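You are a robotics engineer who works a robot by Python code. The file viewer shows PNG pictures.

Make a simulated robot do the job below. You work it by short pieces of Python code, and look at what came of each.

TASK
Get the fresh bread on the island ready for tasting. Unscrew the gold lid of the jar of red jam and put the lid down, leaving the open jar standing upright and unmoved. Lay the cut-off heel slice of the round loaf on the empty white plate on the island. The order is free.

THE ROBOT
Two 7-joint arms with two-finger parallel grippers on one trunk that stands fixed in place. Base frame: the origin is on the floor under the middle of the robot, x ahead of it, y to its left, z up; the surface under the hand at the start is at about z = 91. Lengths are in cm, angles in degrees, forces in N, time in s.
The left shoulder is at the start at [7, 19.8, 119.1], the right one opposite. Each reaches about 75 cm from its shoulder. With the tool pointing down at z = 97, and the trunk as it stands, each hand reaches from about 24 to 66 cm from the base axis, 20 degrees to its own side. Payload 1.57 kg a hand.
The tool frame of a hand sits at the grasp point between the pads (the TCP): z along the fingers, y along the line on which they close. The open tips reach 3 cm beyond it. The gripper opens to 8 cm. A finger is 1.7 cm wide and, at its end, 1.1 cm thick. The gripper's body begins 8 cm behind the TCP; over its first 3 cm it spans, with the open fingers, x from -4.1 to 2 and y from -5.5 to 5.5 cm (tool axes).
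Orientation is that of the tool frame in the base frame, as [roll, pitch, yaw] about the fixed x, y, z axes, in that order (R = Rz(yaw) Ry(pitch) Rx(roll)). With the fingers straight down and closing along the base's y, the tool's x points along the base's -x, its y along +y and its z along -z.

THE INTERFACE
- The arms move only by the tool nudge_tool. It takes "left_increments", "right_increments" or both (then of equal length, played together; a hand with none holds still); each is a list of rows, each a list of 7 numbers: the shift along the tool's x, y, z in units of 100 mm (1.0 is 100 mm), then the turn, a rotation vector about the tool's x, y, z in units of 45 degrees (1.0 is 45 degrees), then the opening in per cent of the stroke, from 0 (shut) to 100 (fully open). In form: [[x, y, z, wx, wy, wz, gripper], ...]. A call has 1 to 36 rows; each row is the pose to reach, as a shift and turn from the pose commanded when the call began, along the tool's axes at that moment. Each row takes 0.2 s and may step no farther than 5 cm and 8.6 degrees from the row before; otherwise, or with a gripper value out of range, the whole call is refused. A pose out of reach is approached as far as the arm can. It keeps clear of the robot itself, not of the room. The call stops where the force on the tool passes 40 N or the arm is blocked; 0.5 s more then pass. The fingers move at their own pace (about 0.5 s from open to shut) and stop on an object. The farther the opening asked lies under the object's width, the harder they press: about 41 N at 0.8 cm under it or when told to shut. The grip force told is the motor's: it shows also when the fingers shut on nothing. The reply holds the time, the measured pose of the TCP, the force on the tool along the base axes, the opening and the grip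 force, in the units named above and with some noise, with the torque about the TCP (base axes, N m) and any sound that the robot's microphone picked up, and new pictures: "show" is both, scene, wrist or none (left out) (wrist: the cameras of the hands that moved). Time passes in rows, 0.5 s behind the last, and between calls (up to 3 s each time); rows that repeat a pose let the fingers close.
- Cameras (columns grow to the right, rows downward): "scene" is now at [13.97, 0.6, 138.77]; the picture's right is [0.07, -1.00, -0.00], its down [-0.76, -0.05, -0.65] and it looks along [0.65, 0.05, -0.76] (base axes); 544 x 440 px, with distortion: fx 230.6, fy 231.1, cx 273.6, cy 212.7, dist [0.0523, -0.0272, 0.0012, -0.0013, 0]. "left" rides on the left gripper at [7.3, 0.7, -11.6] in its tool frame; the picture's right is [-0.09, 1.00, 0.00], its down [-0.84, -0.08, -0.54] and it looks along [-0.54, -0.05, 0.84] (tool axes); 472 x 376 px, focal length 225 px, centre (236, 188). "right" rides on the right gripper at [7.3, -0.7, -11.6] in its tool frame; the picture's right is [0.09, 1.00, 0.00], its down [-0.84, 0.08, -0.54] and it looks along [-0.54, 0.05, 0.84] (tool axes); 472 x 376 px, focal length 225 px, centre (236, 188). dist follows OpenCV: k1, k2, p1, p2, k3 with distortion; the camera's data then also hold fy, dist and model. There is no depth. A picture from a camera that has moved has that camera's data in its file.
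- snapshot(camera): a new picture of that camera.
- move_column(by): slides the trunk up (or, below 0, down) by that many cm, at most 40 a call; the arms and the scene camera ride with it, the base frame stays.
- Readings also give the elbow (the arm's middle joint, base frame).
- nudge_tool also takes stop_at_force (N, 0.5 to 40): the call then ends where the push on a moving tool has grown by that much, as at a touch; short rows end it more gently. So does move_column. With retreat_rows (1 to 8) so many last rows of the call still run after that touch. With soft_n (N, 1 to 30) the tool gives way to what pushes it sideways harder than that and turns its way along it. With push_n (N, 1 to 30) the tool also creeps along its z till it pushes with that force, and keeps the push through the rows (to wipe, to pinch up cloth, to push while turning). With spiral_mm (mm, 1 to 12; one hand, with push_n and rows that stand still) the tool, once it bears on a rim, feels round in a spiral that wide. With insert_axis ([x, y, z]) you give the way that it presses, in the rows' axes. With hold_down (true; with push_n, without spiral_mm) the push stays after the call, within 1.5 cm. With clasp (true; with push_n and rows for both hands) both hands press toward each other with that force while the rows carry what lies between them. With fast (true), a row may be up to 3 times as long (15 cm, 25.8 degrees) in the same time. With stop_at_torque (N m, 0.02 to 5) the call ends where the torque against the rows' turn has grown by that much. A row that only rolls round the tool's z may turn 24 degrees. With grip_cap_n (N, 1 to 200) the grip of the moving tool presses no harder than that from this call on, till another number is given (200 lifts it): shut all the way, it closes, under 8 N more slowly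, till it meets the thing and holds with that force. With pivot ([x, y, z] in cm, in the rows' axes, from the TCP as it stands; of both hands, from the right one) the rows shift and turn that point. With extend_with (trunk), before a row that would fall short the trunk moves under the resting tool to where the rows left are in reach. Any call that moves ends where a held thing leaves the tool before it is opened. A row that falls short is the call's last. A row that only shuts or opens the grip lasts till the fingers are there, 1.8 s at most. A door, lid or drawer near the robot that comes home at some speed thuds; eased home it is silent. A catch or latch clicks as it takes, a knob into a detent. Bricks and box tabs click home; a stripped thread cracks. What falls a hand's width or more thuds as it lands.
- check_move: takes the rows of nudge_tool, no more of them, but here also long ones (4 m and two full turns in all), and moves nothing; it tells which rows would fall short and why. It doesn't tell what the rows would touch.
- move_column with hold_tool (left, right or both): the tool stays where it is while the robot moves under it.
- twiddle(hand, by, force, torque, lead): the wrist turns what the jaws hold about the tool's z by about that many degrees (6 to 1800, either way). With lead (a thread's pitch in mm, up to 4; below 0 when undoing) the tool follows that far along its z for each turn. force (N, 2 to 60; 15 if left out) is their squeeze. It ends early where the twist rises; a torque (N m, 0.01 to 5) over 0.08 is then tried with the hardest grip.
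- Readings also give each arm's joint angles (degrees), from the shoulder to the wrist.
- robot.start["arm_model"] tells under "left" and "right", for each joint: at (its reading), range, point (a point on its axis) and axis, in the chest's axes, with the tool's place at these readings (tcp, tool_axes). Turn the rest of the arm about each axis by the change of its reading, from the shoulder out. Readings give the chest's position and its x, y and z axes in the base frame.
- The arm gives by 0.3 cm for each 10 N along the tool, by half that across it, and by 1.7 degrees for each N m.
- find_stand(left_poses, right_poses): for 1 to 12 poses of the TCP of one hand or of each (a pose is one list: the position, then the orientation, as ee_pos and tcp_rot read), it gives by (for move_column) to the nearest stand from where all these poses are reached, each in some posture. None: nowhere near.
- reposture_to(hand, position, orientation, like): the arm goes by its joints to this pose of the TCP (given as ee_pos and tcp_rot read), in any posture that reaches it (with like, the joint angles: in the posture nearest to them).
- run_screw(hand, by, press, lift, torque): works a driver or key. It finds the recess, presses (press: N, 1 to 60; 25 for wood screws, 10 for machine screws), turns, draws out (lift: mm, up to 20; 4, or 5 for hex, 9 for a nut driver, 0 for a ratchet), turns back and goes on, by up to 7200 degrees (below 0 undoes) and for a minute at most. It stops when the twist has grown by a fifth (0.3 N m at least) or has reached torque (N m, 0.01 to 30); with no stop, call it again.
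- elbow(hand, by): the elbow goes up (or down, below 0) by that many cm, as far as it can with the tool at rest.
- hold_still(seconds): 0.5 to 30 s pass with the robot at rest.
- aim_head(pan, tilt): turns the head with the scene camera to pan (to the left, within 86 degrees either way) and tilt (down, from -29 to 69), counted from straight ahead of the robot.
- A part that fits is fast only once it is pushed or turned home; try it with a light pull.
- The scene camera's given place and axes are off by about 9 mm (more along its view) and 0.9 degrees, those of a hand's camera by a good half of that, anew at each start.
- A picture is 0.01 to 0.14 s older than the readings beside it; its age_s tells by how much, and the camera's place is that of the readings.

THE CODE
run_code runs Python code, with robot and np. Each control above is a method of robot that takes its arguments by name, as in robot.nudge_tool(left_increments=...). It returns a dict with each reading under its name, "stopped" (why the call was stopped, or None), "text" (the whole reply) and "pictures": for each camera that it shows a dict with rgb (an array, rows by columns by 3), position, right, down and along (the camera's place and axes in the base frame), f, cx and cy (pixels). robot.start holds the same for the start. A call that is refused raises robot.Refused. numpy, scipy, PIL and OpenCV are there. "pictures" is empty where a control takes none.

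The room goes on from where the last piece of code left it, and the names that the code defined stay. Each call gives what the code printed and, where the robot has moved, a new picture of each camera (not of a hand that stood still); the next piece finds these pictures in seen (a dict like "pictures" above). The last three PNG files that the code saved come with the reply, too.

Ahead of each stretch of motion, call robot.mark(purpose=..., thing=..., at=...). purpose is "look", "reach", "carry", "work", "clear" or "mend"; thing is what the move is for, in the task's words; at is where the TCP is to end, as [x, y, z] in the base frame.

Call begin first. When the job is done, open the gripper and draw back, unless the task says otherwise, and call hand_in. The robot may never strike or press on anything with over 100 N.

Request:
begin()

```text
The code runs in /workdir/runs/start0.
t: 0.0
left_ee_pos: [47.46, 16.24, 117.63]
left_tcp_rot: [-179.9, -0.2, -179.9]
left_wrist_force: [0.0, 0.4, -1.1]
left_torque: [0.02, -0.02, -0.04]
left_gripper_width: 8.0
left_grip_force: 0.0
left_joint angles: [107.2, 39.8, -74.2, 93.4, 106.2, -115.2, 59.2]
left_elbow: [26.6, 33.75, 126.0]
right_ee_pos: [41.74, -16.84, 115.34]
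right_tcp_rot: [180.0, -0.1, -180.0]
right_wrist_force: [0.2, -0.3, 0.6]
right_torque: [-0.01, 0.03, -0.03]
right_gripper_width: 7.99
right_grip_force: 0.0
right_joint angles: [102.7, 48.2, -74.1, 88.8, -81.3, 115.2, -136.2]
right_elbow: [24.73, -36.83, 123.8]
trunk travel left (down, up): [-76.4, 17.6]
chest position: [0.3, -0.08, 119.05]
chest axes: [[1.0, 0.0, -0.0029], [0.0, 1.0, 0.0001], [0.0029, -0.0001, 1.0]]
head pan, tilt: [4.1, 49.4]
at 0 s; pictures: scene, right, left
```

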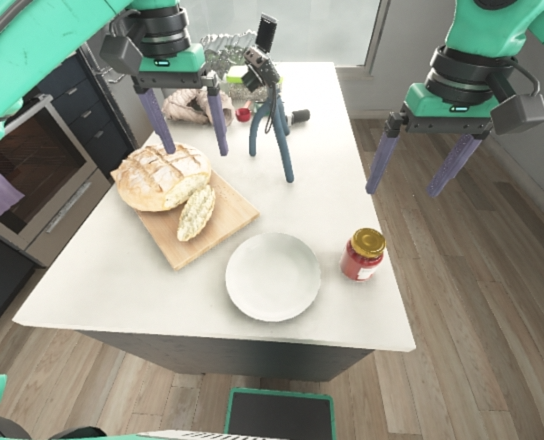

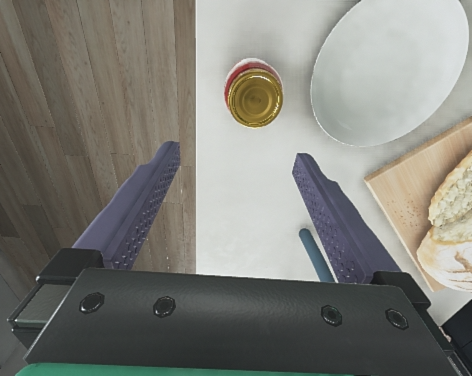

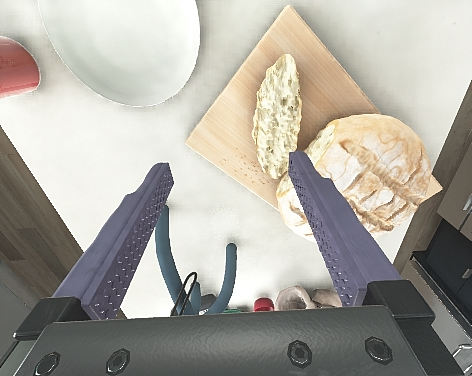

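```python
import cv2, json
from PIL import Image
s=robot.start
print([k for k in s.keys()])
for k,p in s['pictures'].items():
    print(k,{a:(b if a!='rgb' else b.shape) for a,b in p.items()})
print(s['arm_model'])
def up(img,name,box=None,f=3):
    if box: img=img[box[1]:box[3],box[0]:box[2]]
    Image.fromarray(np.ascontiguousarray(img).astype(np.uint8)).resize((int(img.shape[1]*f),int(img.shape[0]*f)),Image.BICUBIC).save(name)
P0=s['pictures']
up(P0['scene']['rgb'],'a.png',f=2.5);up(P0['left']['rgb'],'b.png',f=2.5);up(P0['right']['rgb'],'c.png',f=2.5)
```

```text
['stopped', 'text', 't', 'left_ee_pos', 'left_tcp_rot', 'left_wrist_force', 'left_torque', 'left_gripper_width', 'left_grip_force', 'left_joint angles', 'left_elbow', 'right_ee_pos', 'right_tcp_rot', 'right_wrist_force', 'right_torque', 'right_gripper_width', 'right_grip_force', 'right_joint angles', 'right_elbow', 'trunk travel left (down, up)', 'chest position', 'chest axes', 'head pan, tilt', 'pictures', 'arm_model']
scene {'position': array([ 13.97,   0.6 , 138.77]), 'right': array([ 7.210e-02, -9.974e-01, -3.000e-04]), 'down': array([-0.7595, -0.0547, -0.6482]), 'along': array([ 0.6465,  0.047 , -0.7615]), 'f': 230.6, 'cx': 273.6, 'cy': 212.7, 'fy': 231.1, 'dist': array([ 0.0523, -0.0272,  0.0012, -0.0013,  0.    ]), 'model': 'radial', 'age_s': 0.033, 'rgb': (440, 544, 3)}
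right {'position': array([ 34.44, -17.52, 126.98]), 'right': array([-9.120e-02,  9.958e-01, -5.000e-04]), 'down': array([0.8365, 0.0769, 0.5425]), 'along': array([ 0.5403,  0.0491, -0.8401]), 'f': 225.4, 'cx': 236.0, 'cy': 188.0, 'age_s': 0.016, 'rgb': (376, 472, 3)}
left {'position': array([ 40.22,  16.79, 129.45]), 'right': array([9.170e-02, 9.958e-01, 3.000e-04]), 'down': array([ 0.8375, -0.0772,  0.5408]), 'along': array([ 0.5386, -0.0494, -0.8411]), 'f': 225.4, 'cx': 236.0, 'cy': 188.0, 'age_s': 0.031, 'rgb': (376, 472, 3)}
{'left': {'at': [107.17, 39.77, -74.23, 93.42, 106.15, -115.22, 59.21], 'range': [[-66.0, 170.0], [-23.0, 147.0], [-147.0, 147.0], [2.0, 144.0], [-164.0, 164.0], [-115.0, 115.0], [-172.0, 172.0]], 'point': [[6.66, 13.37, 0.05], [6.66, 19.85, 0.05], [12.16, 24.65, 1.76], [26.4, 33.78, 7.0], [32.73, 28.34, 11.62], [46.62, 16.23, 19.95], [46.64, 16.23, 14.45]], 'axis': [[0.0, -1.0, 0.0001], [-0.298, 0.0001, 0.9546], [-0.7337, -0.6397, -0.229], [0.4528, -0.209, -0.8668], [-0.462, 0.7765, -0.4286], [-0.8585, -0.5128, -0.0038], [-0.0046, 0.0003, 1.0]], 'slides': [False, False, False, False, False, False, False], 'tcp': [46.71, 16.23, -1.05], 'tool_axes': [[-1.0, -0.0011, -0.0046], [-0.0011, 1.0, -0.0003], [0.0046, -0.0003, -1.0]]}, 'right': {'at': [102.74, 48.18, -74.14, 88.76, -81.31, 115.24, -136.23], 'range': [[-66.0, 170.0], [-23.0, 147.0], [-147.0, 147.0], [2.0, 144.0], [-164.0, 164.0], [-115.0, 115.0], [-172.0, 172.0]], 'point': [[6.66, -13.34, 0.05], [6.66, -19.82, 0.05], [11.53, -25.41, 1.17], [24.67, -36.66, 4.96], [32.38, -33.06, 9.27], [41.05, -16.79, 17.58], [41.07, -16.79, 12.08]], 'axis': [[0.0, -1.0, 0.0001], [0.2233, -0.0001, -0.9747], [0.6499, -0.7453, 0.149], [-0.4133, -0.1821, 0.8922], [0.6516, 0.6252, 0.4295], [-0.6912, 0.7227, -0.0033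], [0.0048, 0.0001, -1.0]], 'slides': [False, False, False, False, False, False, False], 'tcp': [41.15, -16.79, -3.42], 'tool_axes': [[-1.0, 0.0008, -0.0048], [0.0008, 1.0, 0.0001], [0.0048, 0.0001, -1.0]]}}
at 0 s; pictures: a.png, b.png, c.png
```

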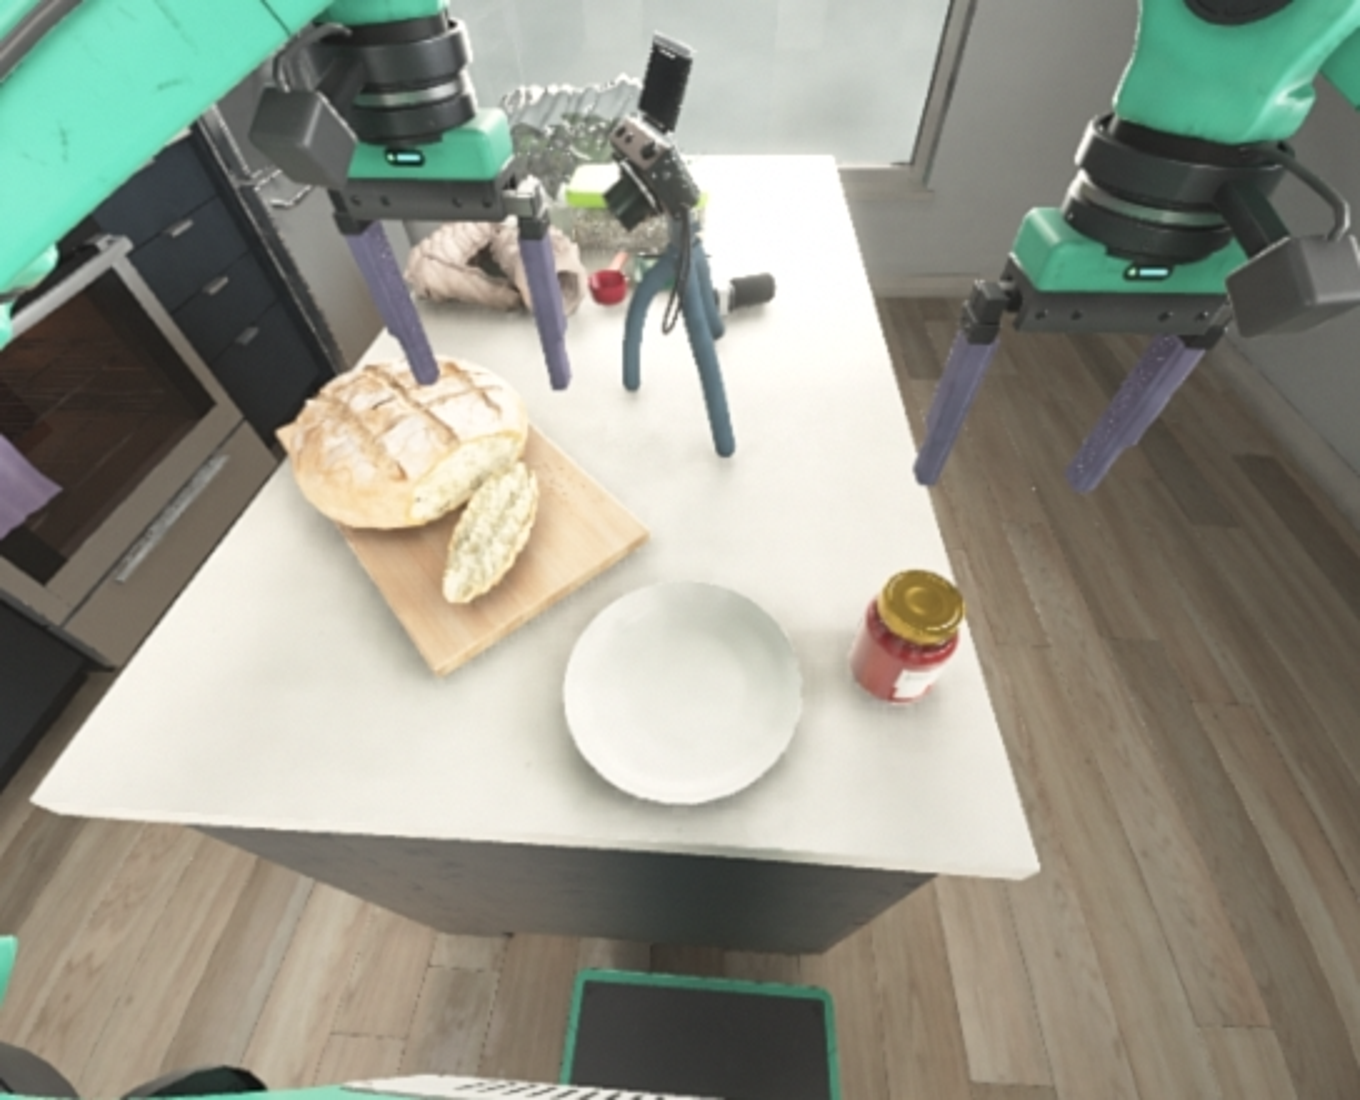

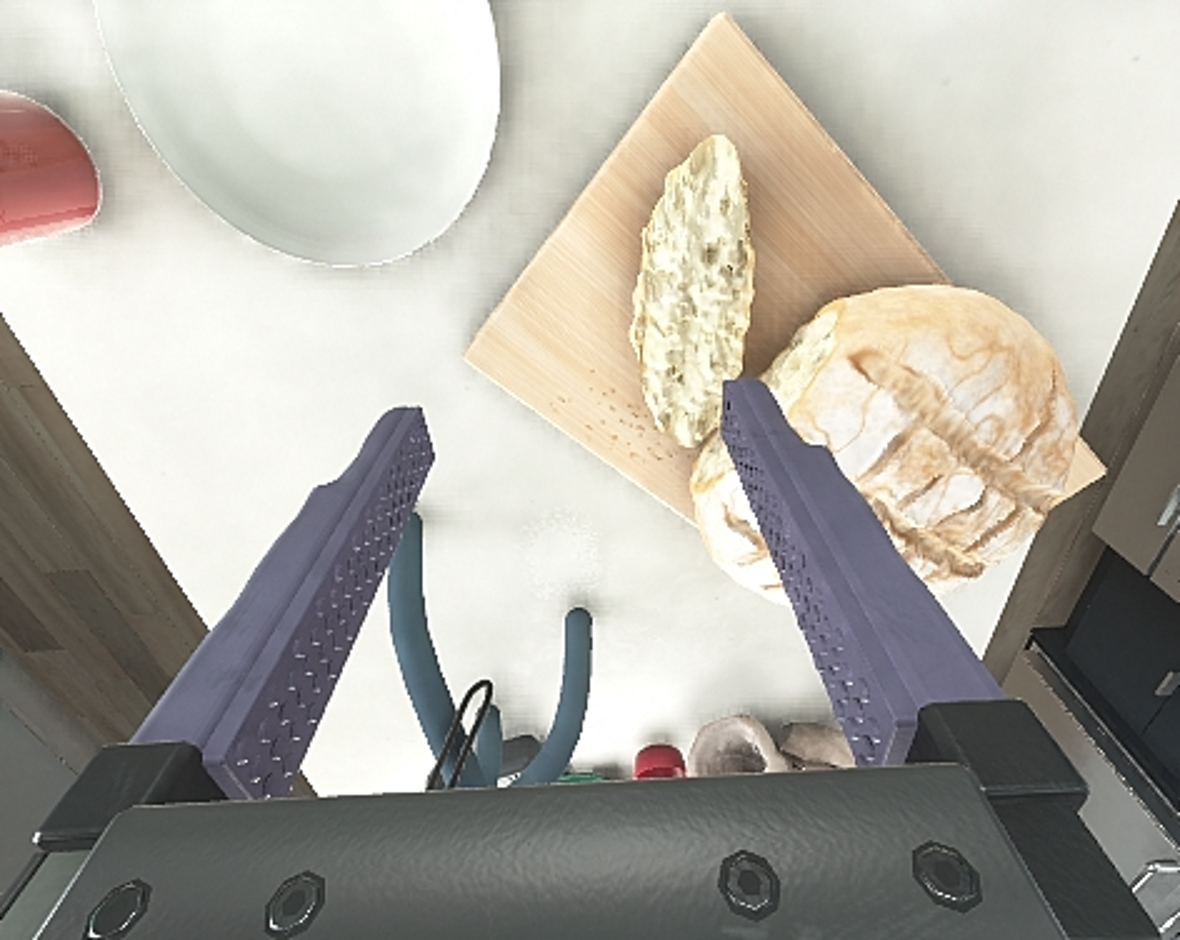

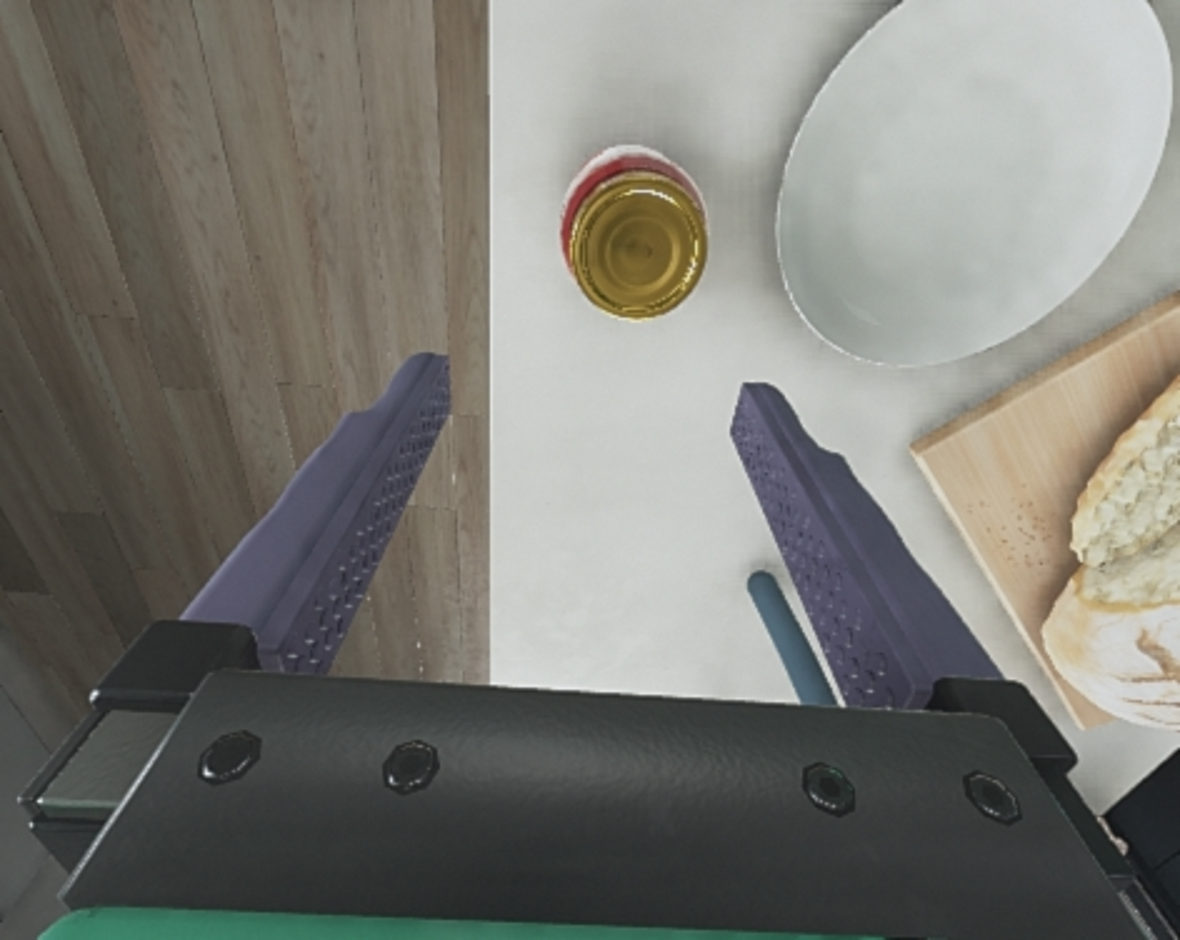

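```python
from scipy.spatial.transform import Rotation as Rot
from scipy.optimize import least_squares
np.set_printoptions(precision=2,suppress=True)
def ray(p,u,v):
    fy=p.get('fy',p['f'])
    if 'dist' in p:
        K=np.array([[p['f'],0,p['cx']],[0,fy,p['cy']],[0,0,1]])
        x,y=cv2.undistortPoints(np.array([[[u,v]]],float),K,np.array(p['dist']))[0,0]
    else: x,y=(u-p['cx'])/p['f'],(v-p['cy'])/fy
    d=np.array(p['along'])+x*np.array(p['right'])+y*np.array(p['down'])
    return np.array(p['position'],float),d/np.linalg.norm(d)
def onz(p,u,v,z):
    o,d=ray(p,u,v);return o+d*(z-o[2])/d[2]
def proj(p,X):
    X=np.atleast_2d(X)-np.array(p['position'])
    c=np.stack([X@p['right'],X@p['down'],X@p['along']],1)
    x,y=c[:,0]/c[:,2],c[:,1]/c[:,2]
    if 'dist' in p:
        k1,k2,p1,p2,k3=p['dist'];r=x*x+y*y;g=1+k1*r+k2*r*r+k3*r**3
        x,y=x*g+2*p1*x*y+p2*(r+2*x*x),y*g+p1*(r+2*y*y)+2*p2*x*y
    return np.stack([p['cx']+p['f']*x,p['cy']+p.get('fy',p['f'])*y],1)
def tri(*obs):
    A=np.zeros((3,3));b=np.zeros(3);rs=[]
    for p,u,v in obs:
        o,d=ray(p,u,v);M=np.eye(3)-np.outer(d,d);A+=M;b+=M@o;rs.append((o,M))
    X=np.linalg.solve(A,b);return X,[round(float(np.linalg.norm(M@(X-o))),2) for o,M in rs]
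S,L,R=P0['scene'],P0['left'],P0['right']
q=lambda p,u,v:(p,u/2.5-0.3,v/2.5-0.3)
print('board corner',tri(q(S,649,534),q(L,464,357),q(R,911,448)))
print('board corner2',tri(q(S,438,672),q(L,724,14)))
print('tripod foot',tri(q(S,726,450),q(L,410,520),q(R,760,580)))
print('tripod foot2',tri(q(S,632,385),q(L,578,615)))
print('lid',tri(q(S,923,600),q(R,640,251)))
print('heel near',tri(q(S,455,600),q(L,718,137)))
print('heel far',tri(q(S,522,463),q(L,688,445),q(R,1083,565)))
for n,uv in dict(c1=(32,799),c2=(1038,868),c3=(833,156)).items(): print(n,onz(*q(S,*uv),91))
print(onz(*q(R,490,50),91),onz(*q(R,490,650),91))
up(S['rgb'],'a.png',(320,210,410,300),10);up(R['rgb'],'b.png',(205,40,305,140),10);up(S['rgb'],'c.png',(150,160,270,280),8)
```

```text
board corner (array([53.15,  7.06, 92.39]), [0.27, 0.68, 0.43])
board corner2 (array([36.65, 24.28, 91.07]), [0.04, 0.04])
tripod foot (array([66.69, -0.48, 92.49]), [0.11, 0.52, 0.44])
tripod foot2 (array([79.06, 12.22, 92.62]), [0.41, 0.41])
lid (array([ 39.11, -15.12, 103.04]), [0.03, 0.03])
heel near (array([42.09, 23.52, 94.48]), [0.08, 0.08])
heel far (array([60.11, 21.9 , 95.19]), [0.3, 0.49, 0.22])
c1 [24.22 51.64 91.  ]
c2 [ 24.93 -24.04  91.  ]
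c3 [173.18 -23.01  91.  ]
[ 32.48 -22.91  91.  ] [ 78.79 -23.15  91.  ]
at 0 s; pictures: a.png, b.png, c.png
```

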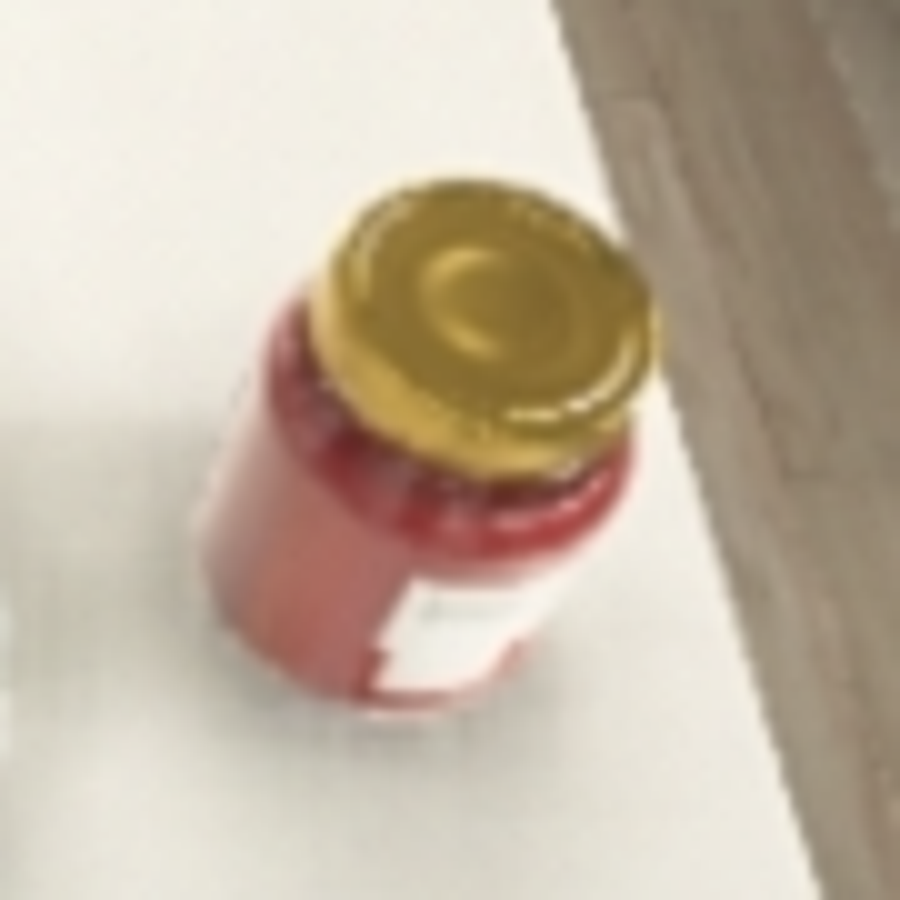

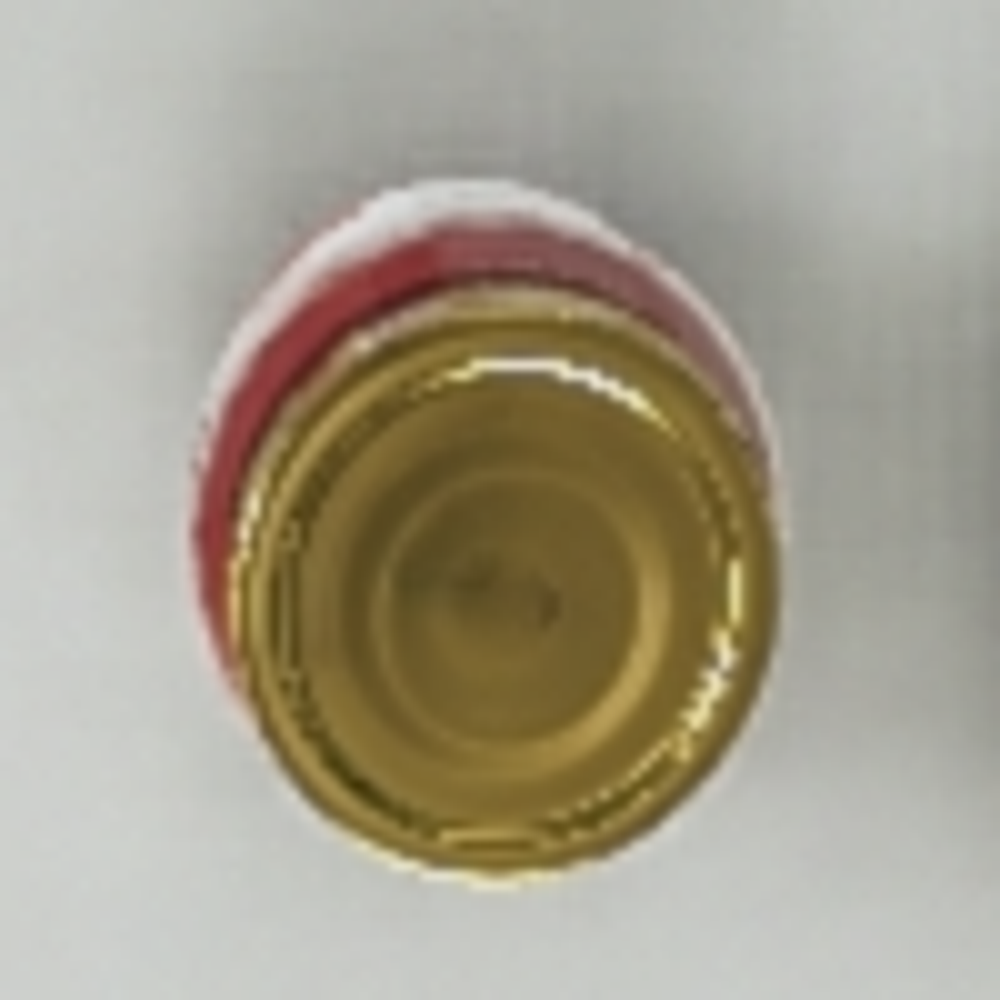

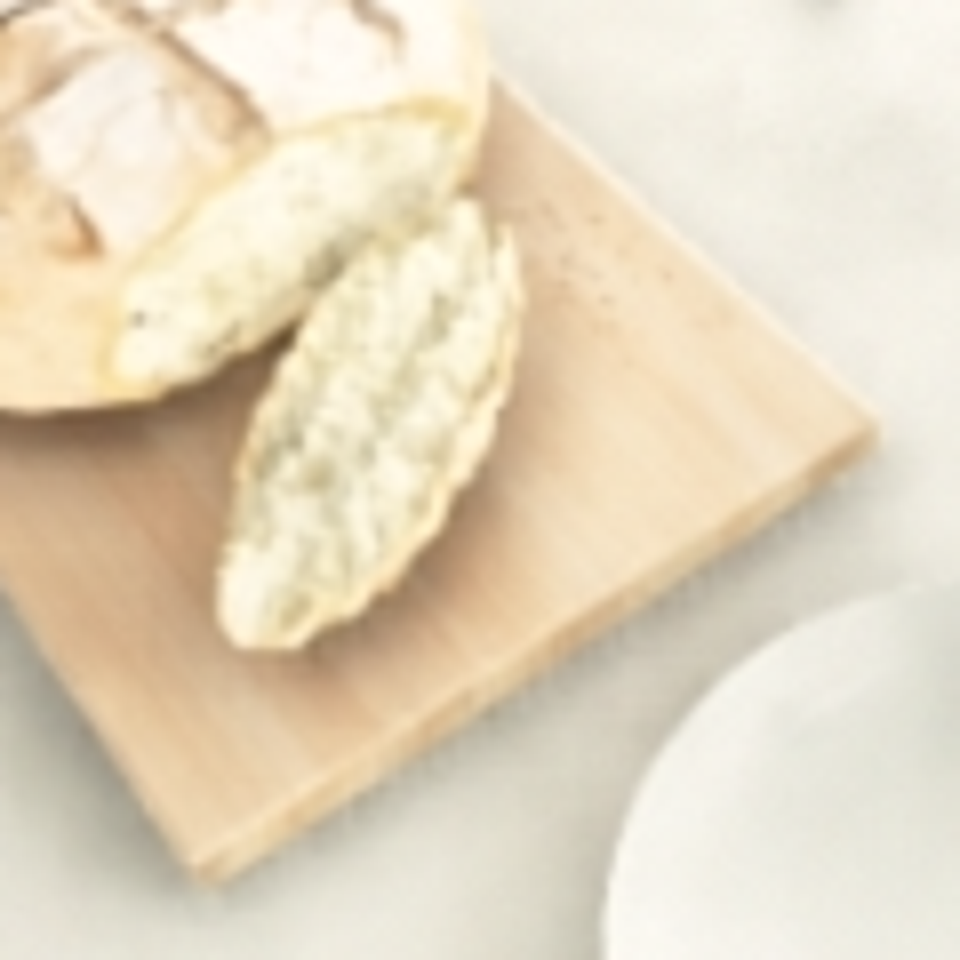

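```python
def pose(r,h): return np.array(r[h+'_ee_pos'],float),Rot.from_euler('xyz',r[h+'_tcp_rot'],degrees=True).as_matrix()
def avgsnap(cam,n=6):
    ps=[]
    for i in range(n):
        r=robot.snapshot(camera=cam);ps.append(r['pictures'][cam])
    p=dict(ps[-1]);p['rgb']=np.mean([x['rgb'] for x in ps],0).astype(np.uint8)
    for k in ('position','right','down','along'): p[k]=np.mean([x[k] for x in ps],0)
    return p,r
S,r=avgsnap('scene');L,_=avgsnap('left');R,_=avgsnap('right')
print(r['text'])
for p in (S,L,R): print(p['position'],p['along'])
def ov(p,name,lines=(),box=None,f=4,pts=()):
    img=p['rgb']
    if not box: box=(0,0,img.shape[1],img.shape[0])
    im=cv2.resize(np.ascontiguousarray(img[box[1]:box[3],box[0]:box[2]]),None,fx=f,fy=f,interpolation=cv2.INTER_CUBIC)
    cols=[(255,0,0),(0,200,0),(0,0,255),(255,0,255),(0,200,200),(255,128,0)]
    for i,l in enumerate(lines):
        uv=(proj(p,l)-box[:2]+0.5)*f-0.5
        cv2.polylines(im,[np.round(uv*16).astype(np.int32)],False,cols[i%6],1,cv2.LINE_AA,4)
    for i,X in enumerate(pts):
        uv=(proj(p,X)[0]-box[:2]+0.5)*f-0.5
        cv2.circle(im,tuple(np.round(uv).astype(int)),3,cols[i%6],-1)
    Image.fromarray(im).save(name)
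def fingers(r,h):
    t,M=pose(r,h);w=r[h+'_gripper_width']/2;out=[]
    for sg in(-1,1):
        pts=np.array([[.85,sg*w,-7],[.85,sg*w,3],[-.85,sg*w,3],[-.85,sg*w,-7],[-.85,sg*w,3],[-.85,sg*(w+1.1),3],[.85,sg*(w+1.1),3],[.85,sg*w,3]])
        out.append(t+pts@M.T)
    return out
ov(S,'a.png',fingers(s,'left')+fingers(s,'right'),(120,60,500,220),4)
ov(L,'b.png',fingers(s,'left'),(60,130,420,340),4)
ov(R,'c.png',fingers(s,'right'),(60,120,420,300),4)
```

```text
taken
[ 13.97   0.6  138.77] [ 0.65  0.05 -0.76]
[ 40.22  16.79 129.45] [ 0.54 -0.05 -0.84]
[ 34.44 -17.52 126.98] [ 0.54  0.05 -0.84]
at 0 s; pictures: a.png, b.png, c.png
```

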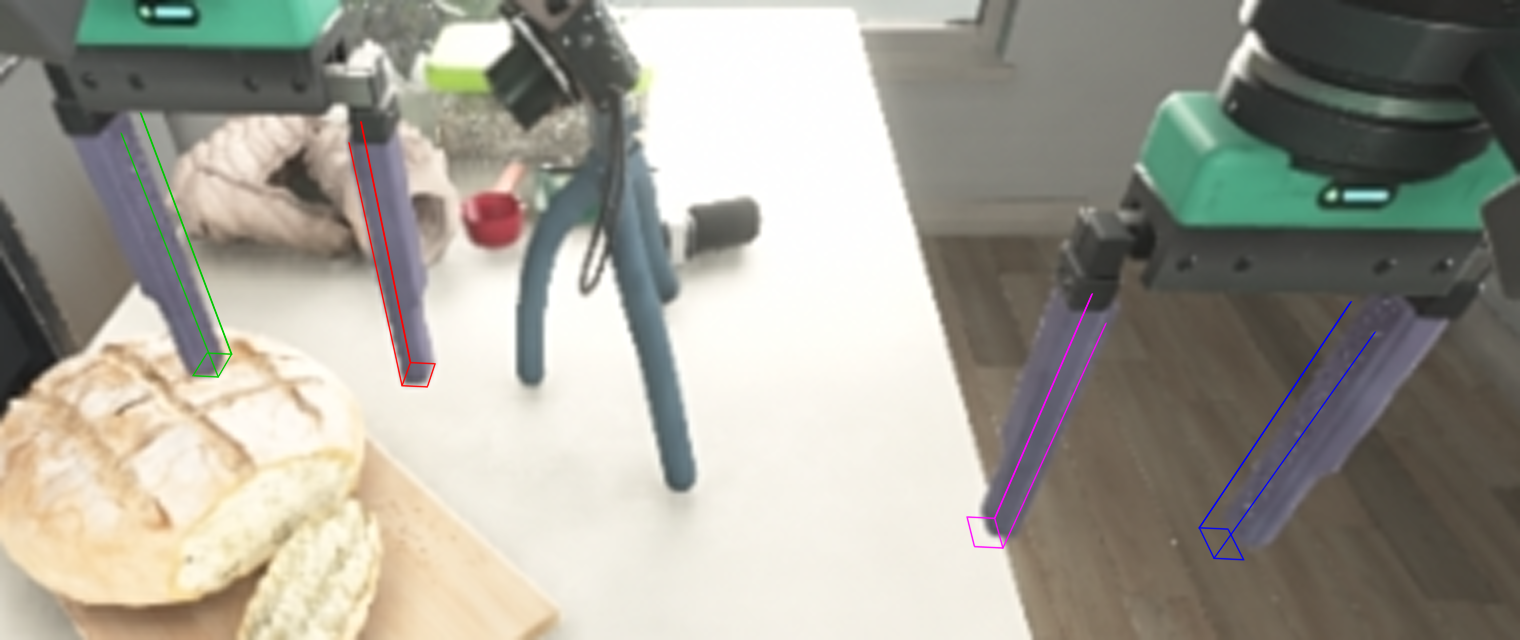

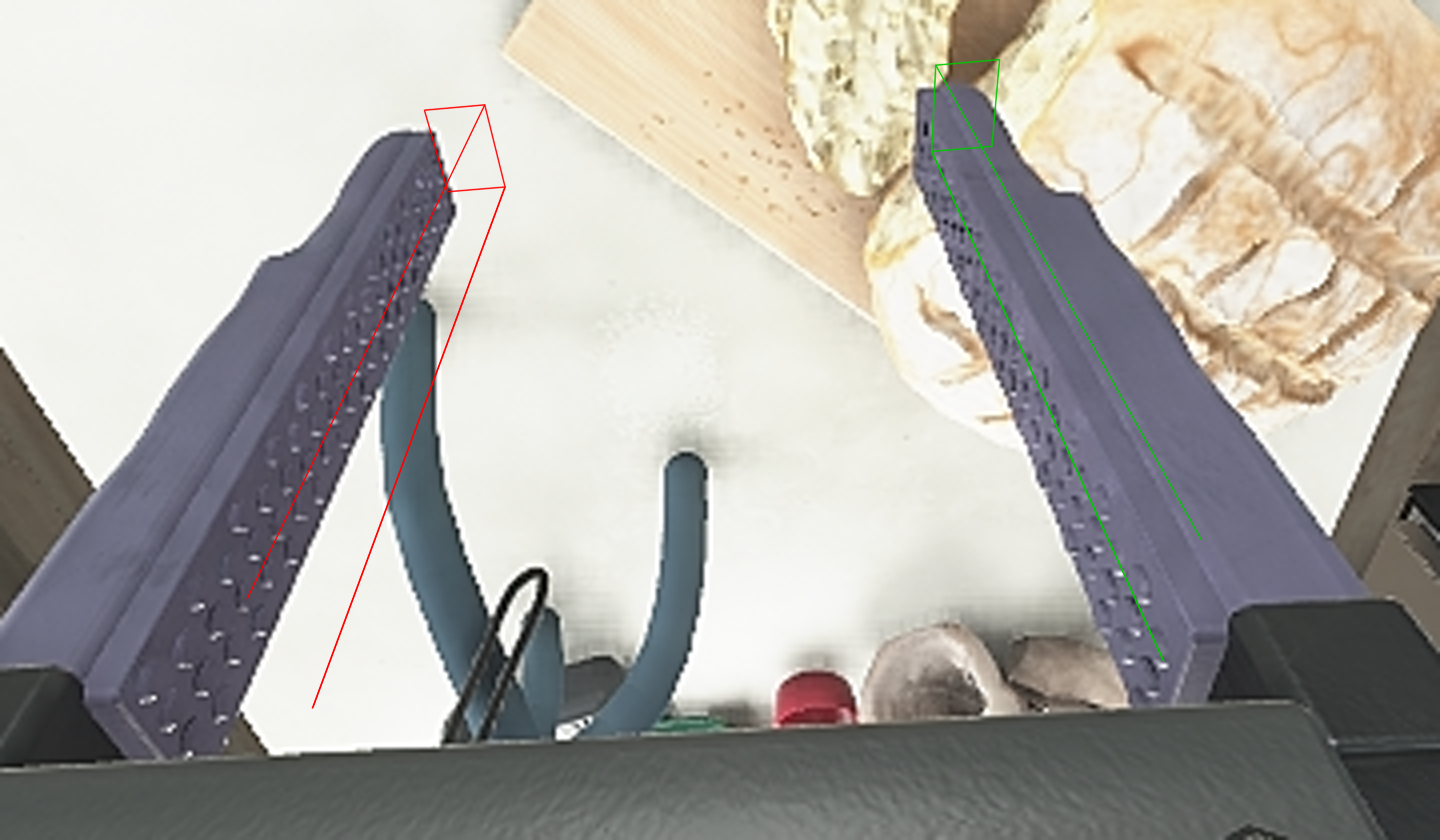

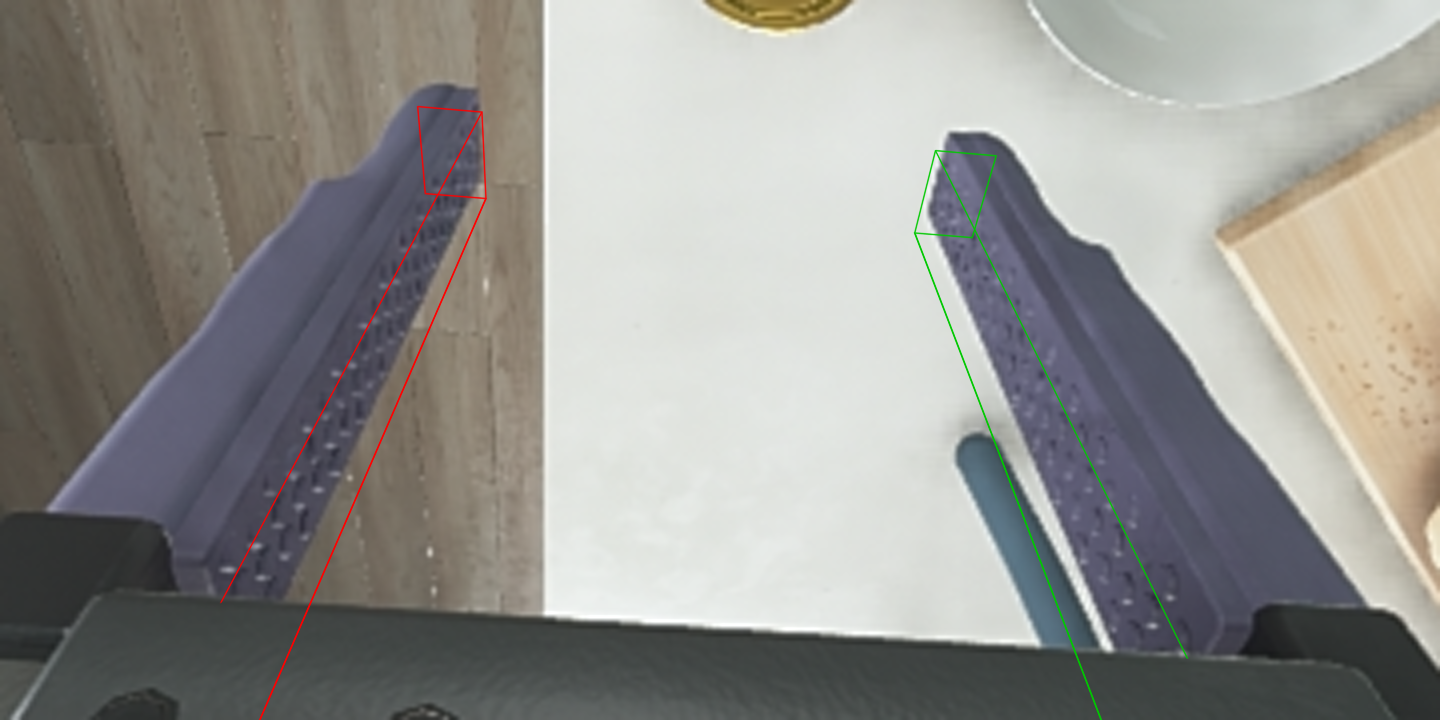

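```python
def grid(p,name,box,f=6,step=10,gam=1.0):
    img=p['rgb'][box[1]:box[3],box[0]:box[2]]
    img=(255*(img/255.)**gam).astype(np.uint8)
    im=cv2.resize(np.ascontiguousarray(img),None,fx=f,fy=f,interpolation=cv2.INTER_CUBIC)
    Image.fromarray(im).save(name)
grid(L,'a.png',(0,130,472,376),3.5,gam=.8)
grid(R,'b.png',(0,130,472,376),3.5,gam=.8)
grid(S,'c.png',(100,50,520,230),4,gam=.9)
```

```text
at 0 s; pictures: a.png, b.png, c.png
```

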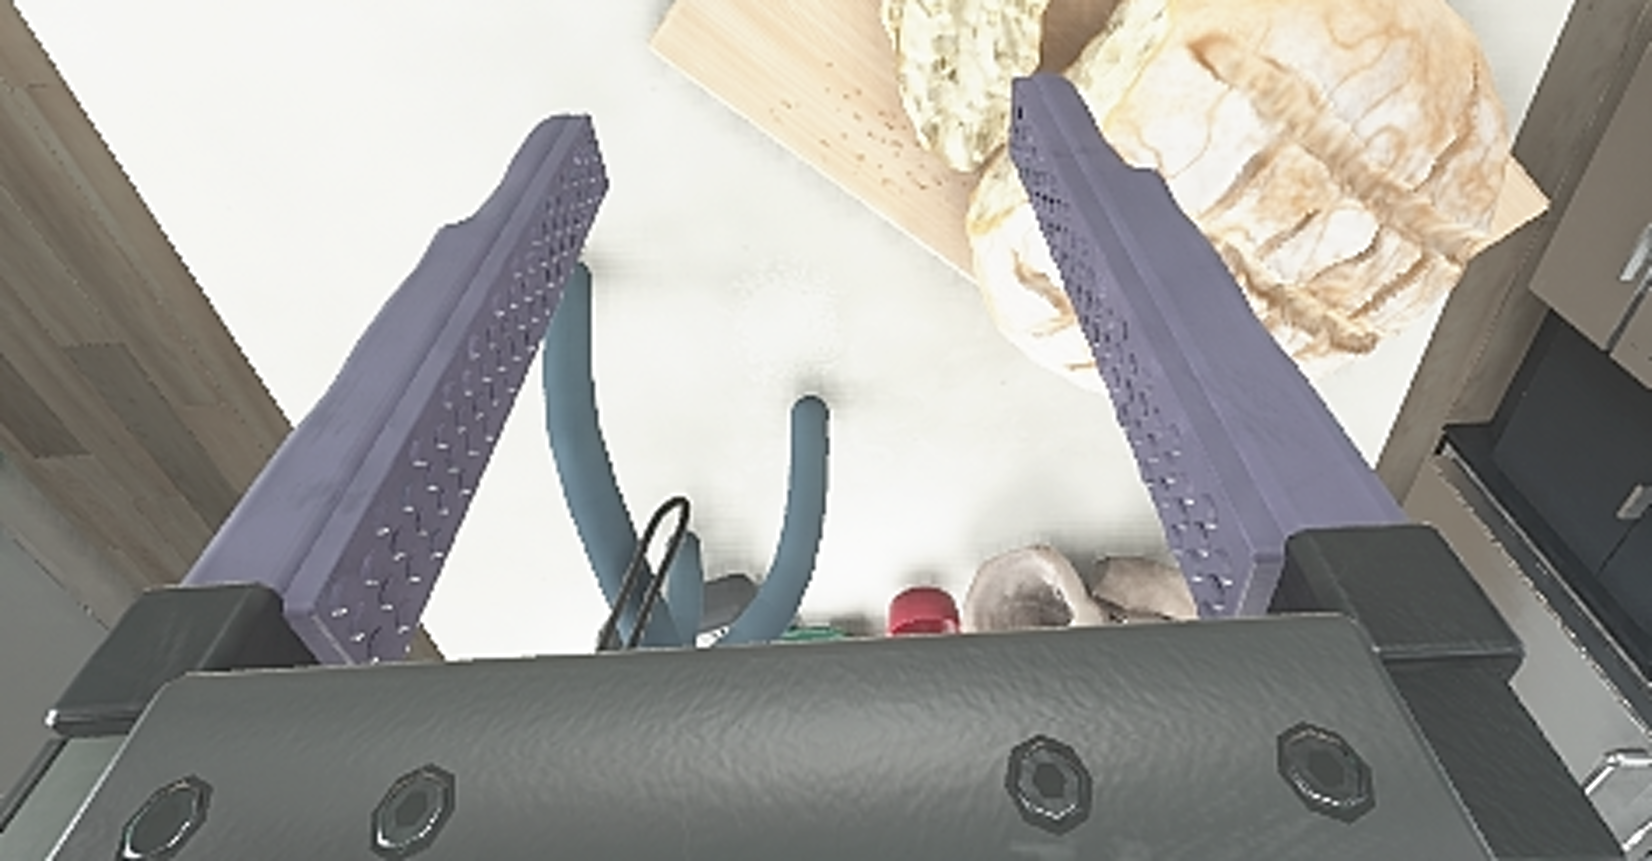

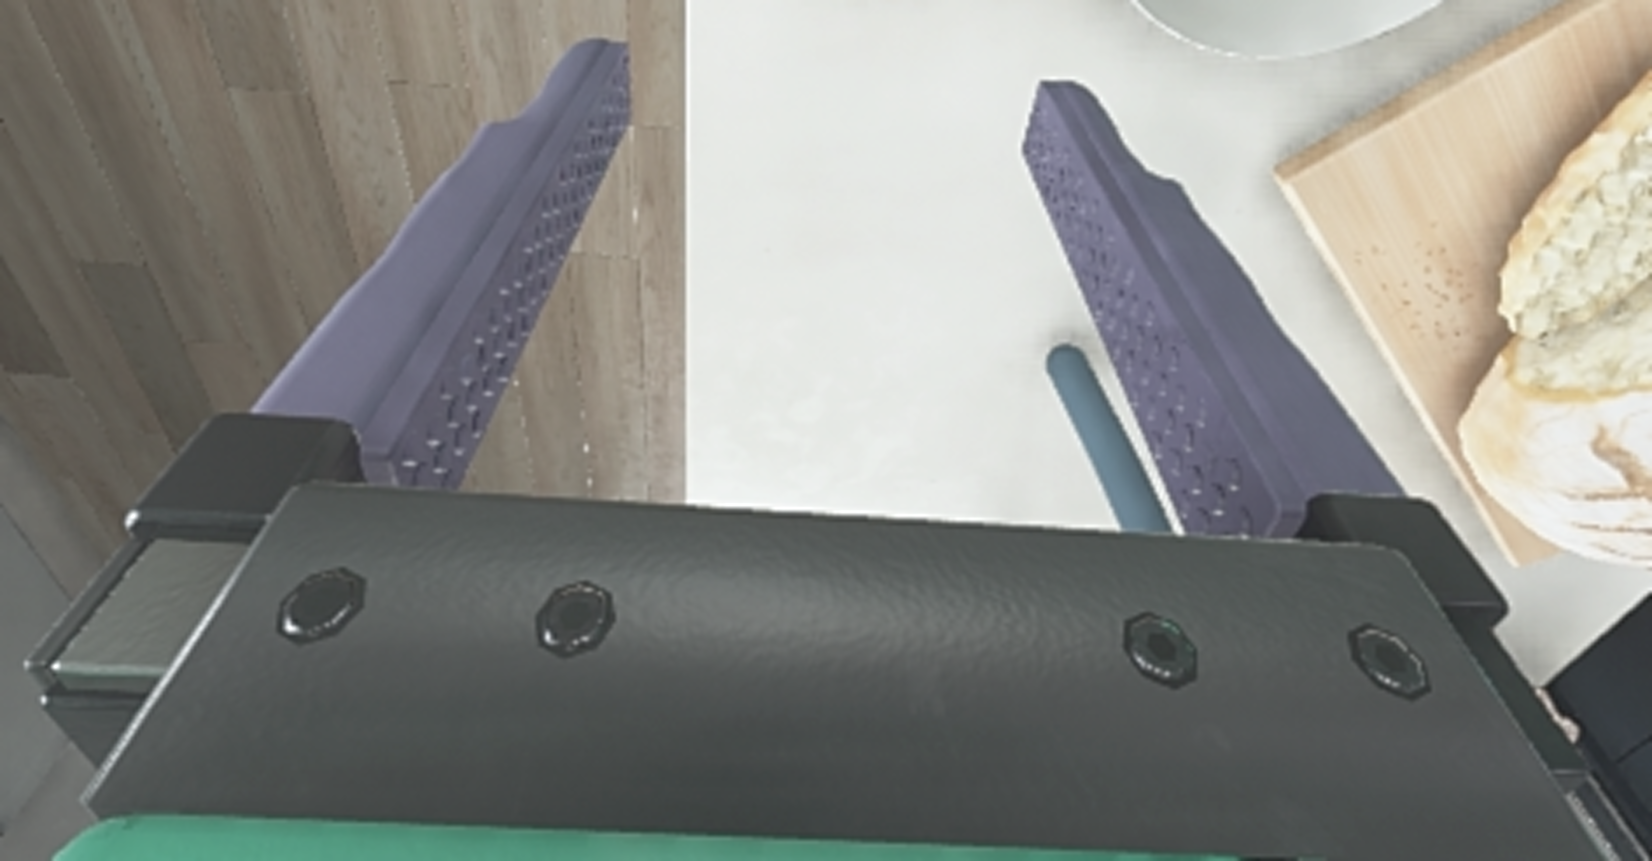

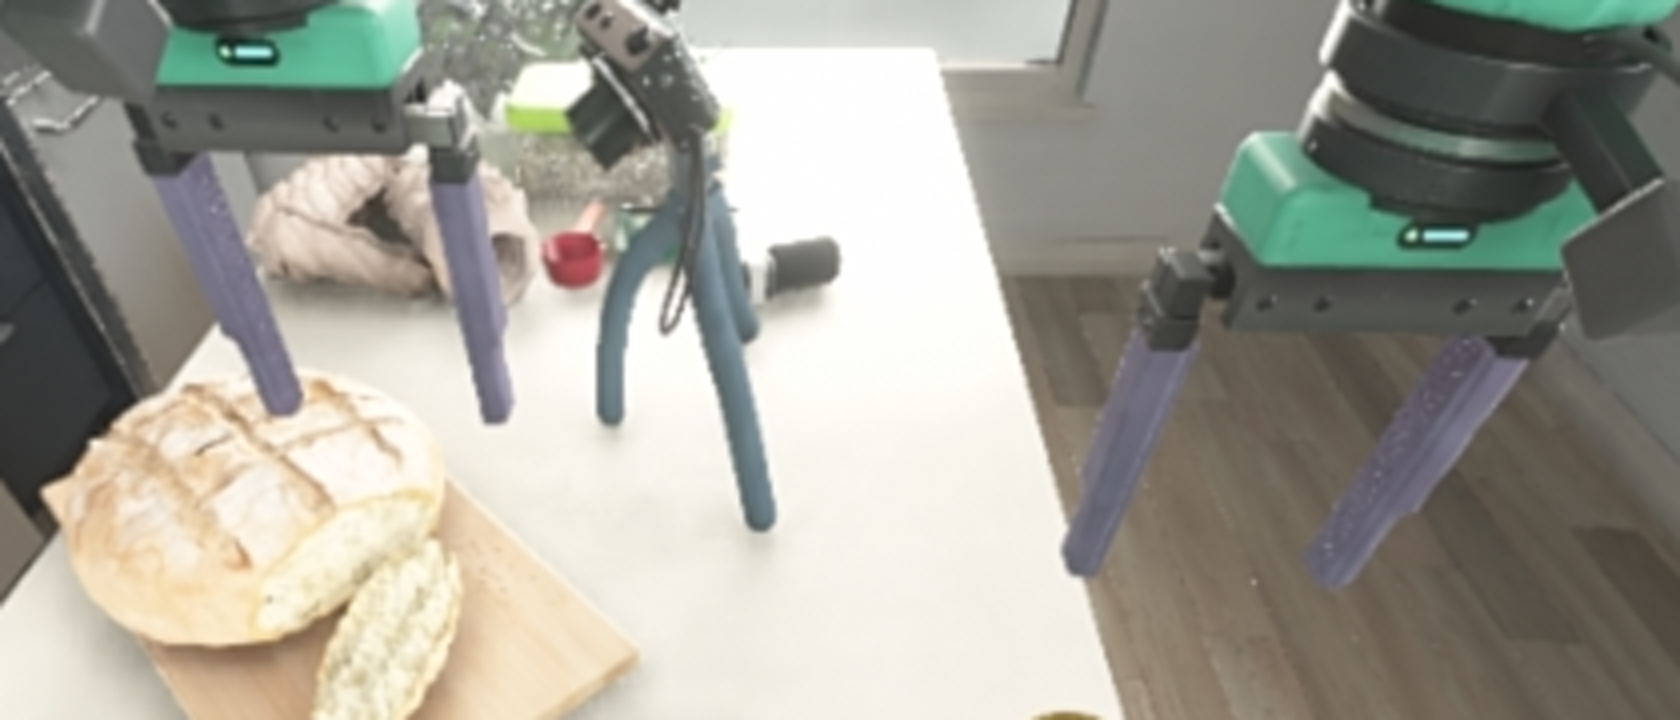

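```python
grid(L,'a.png',(0,0,472,280),3.5,gam=2)
grid(R,'b.png',(180,0,472,310),4,gam=1.5)
grid(S,'c.png',(0,120,440,370),4,gam=2)
```

```text
at 0 s; pictures: a.png, b.png, c.png
```

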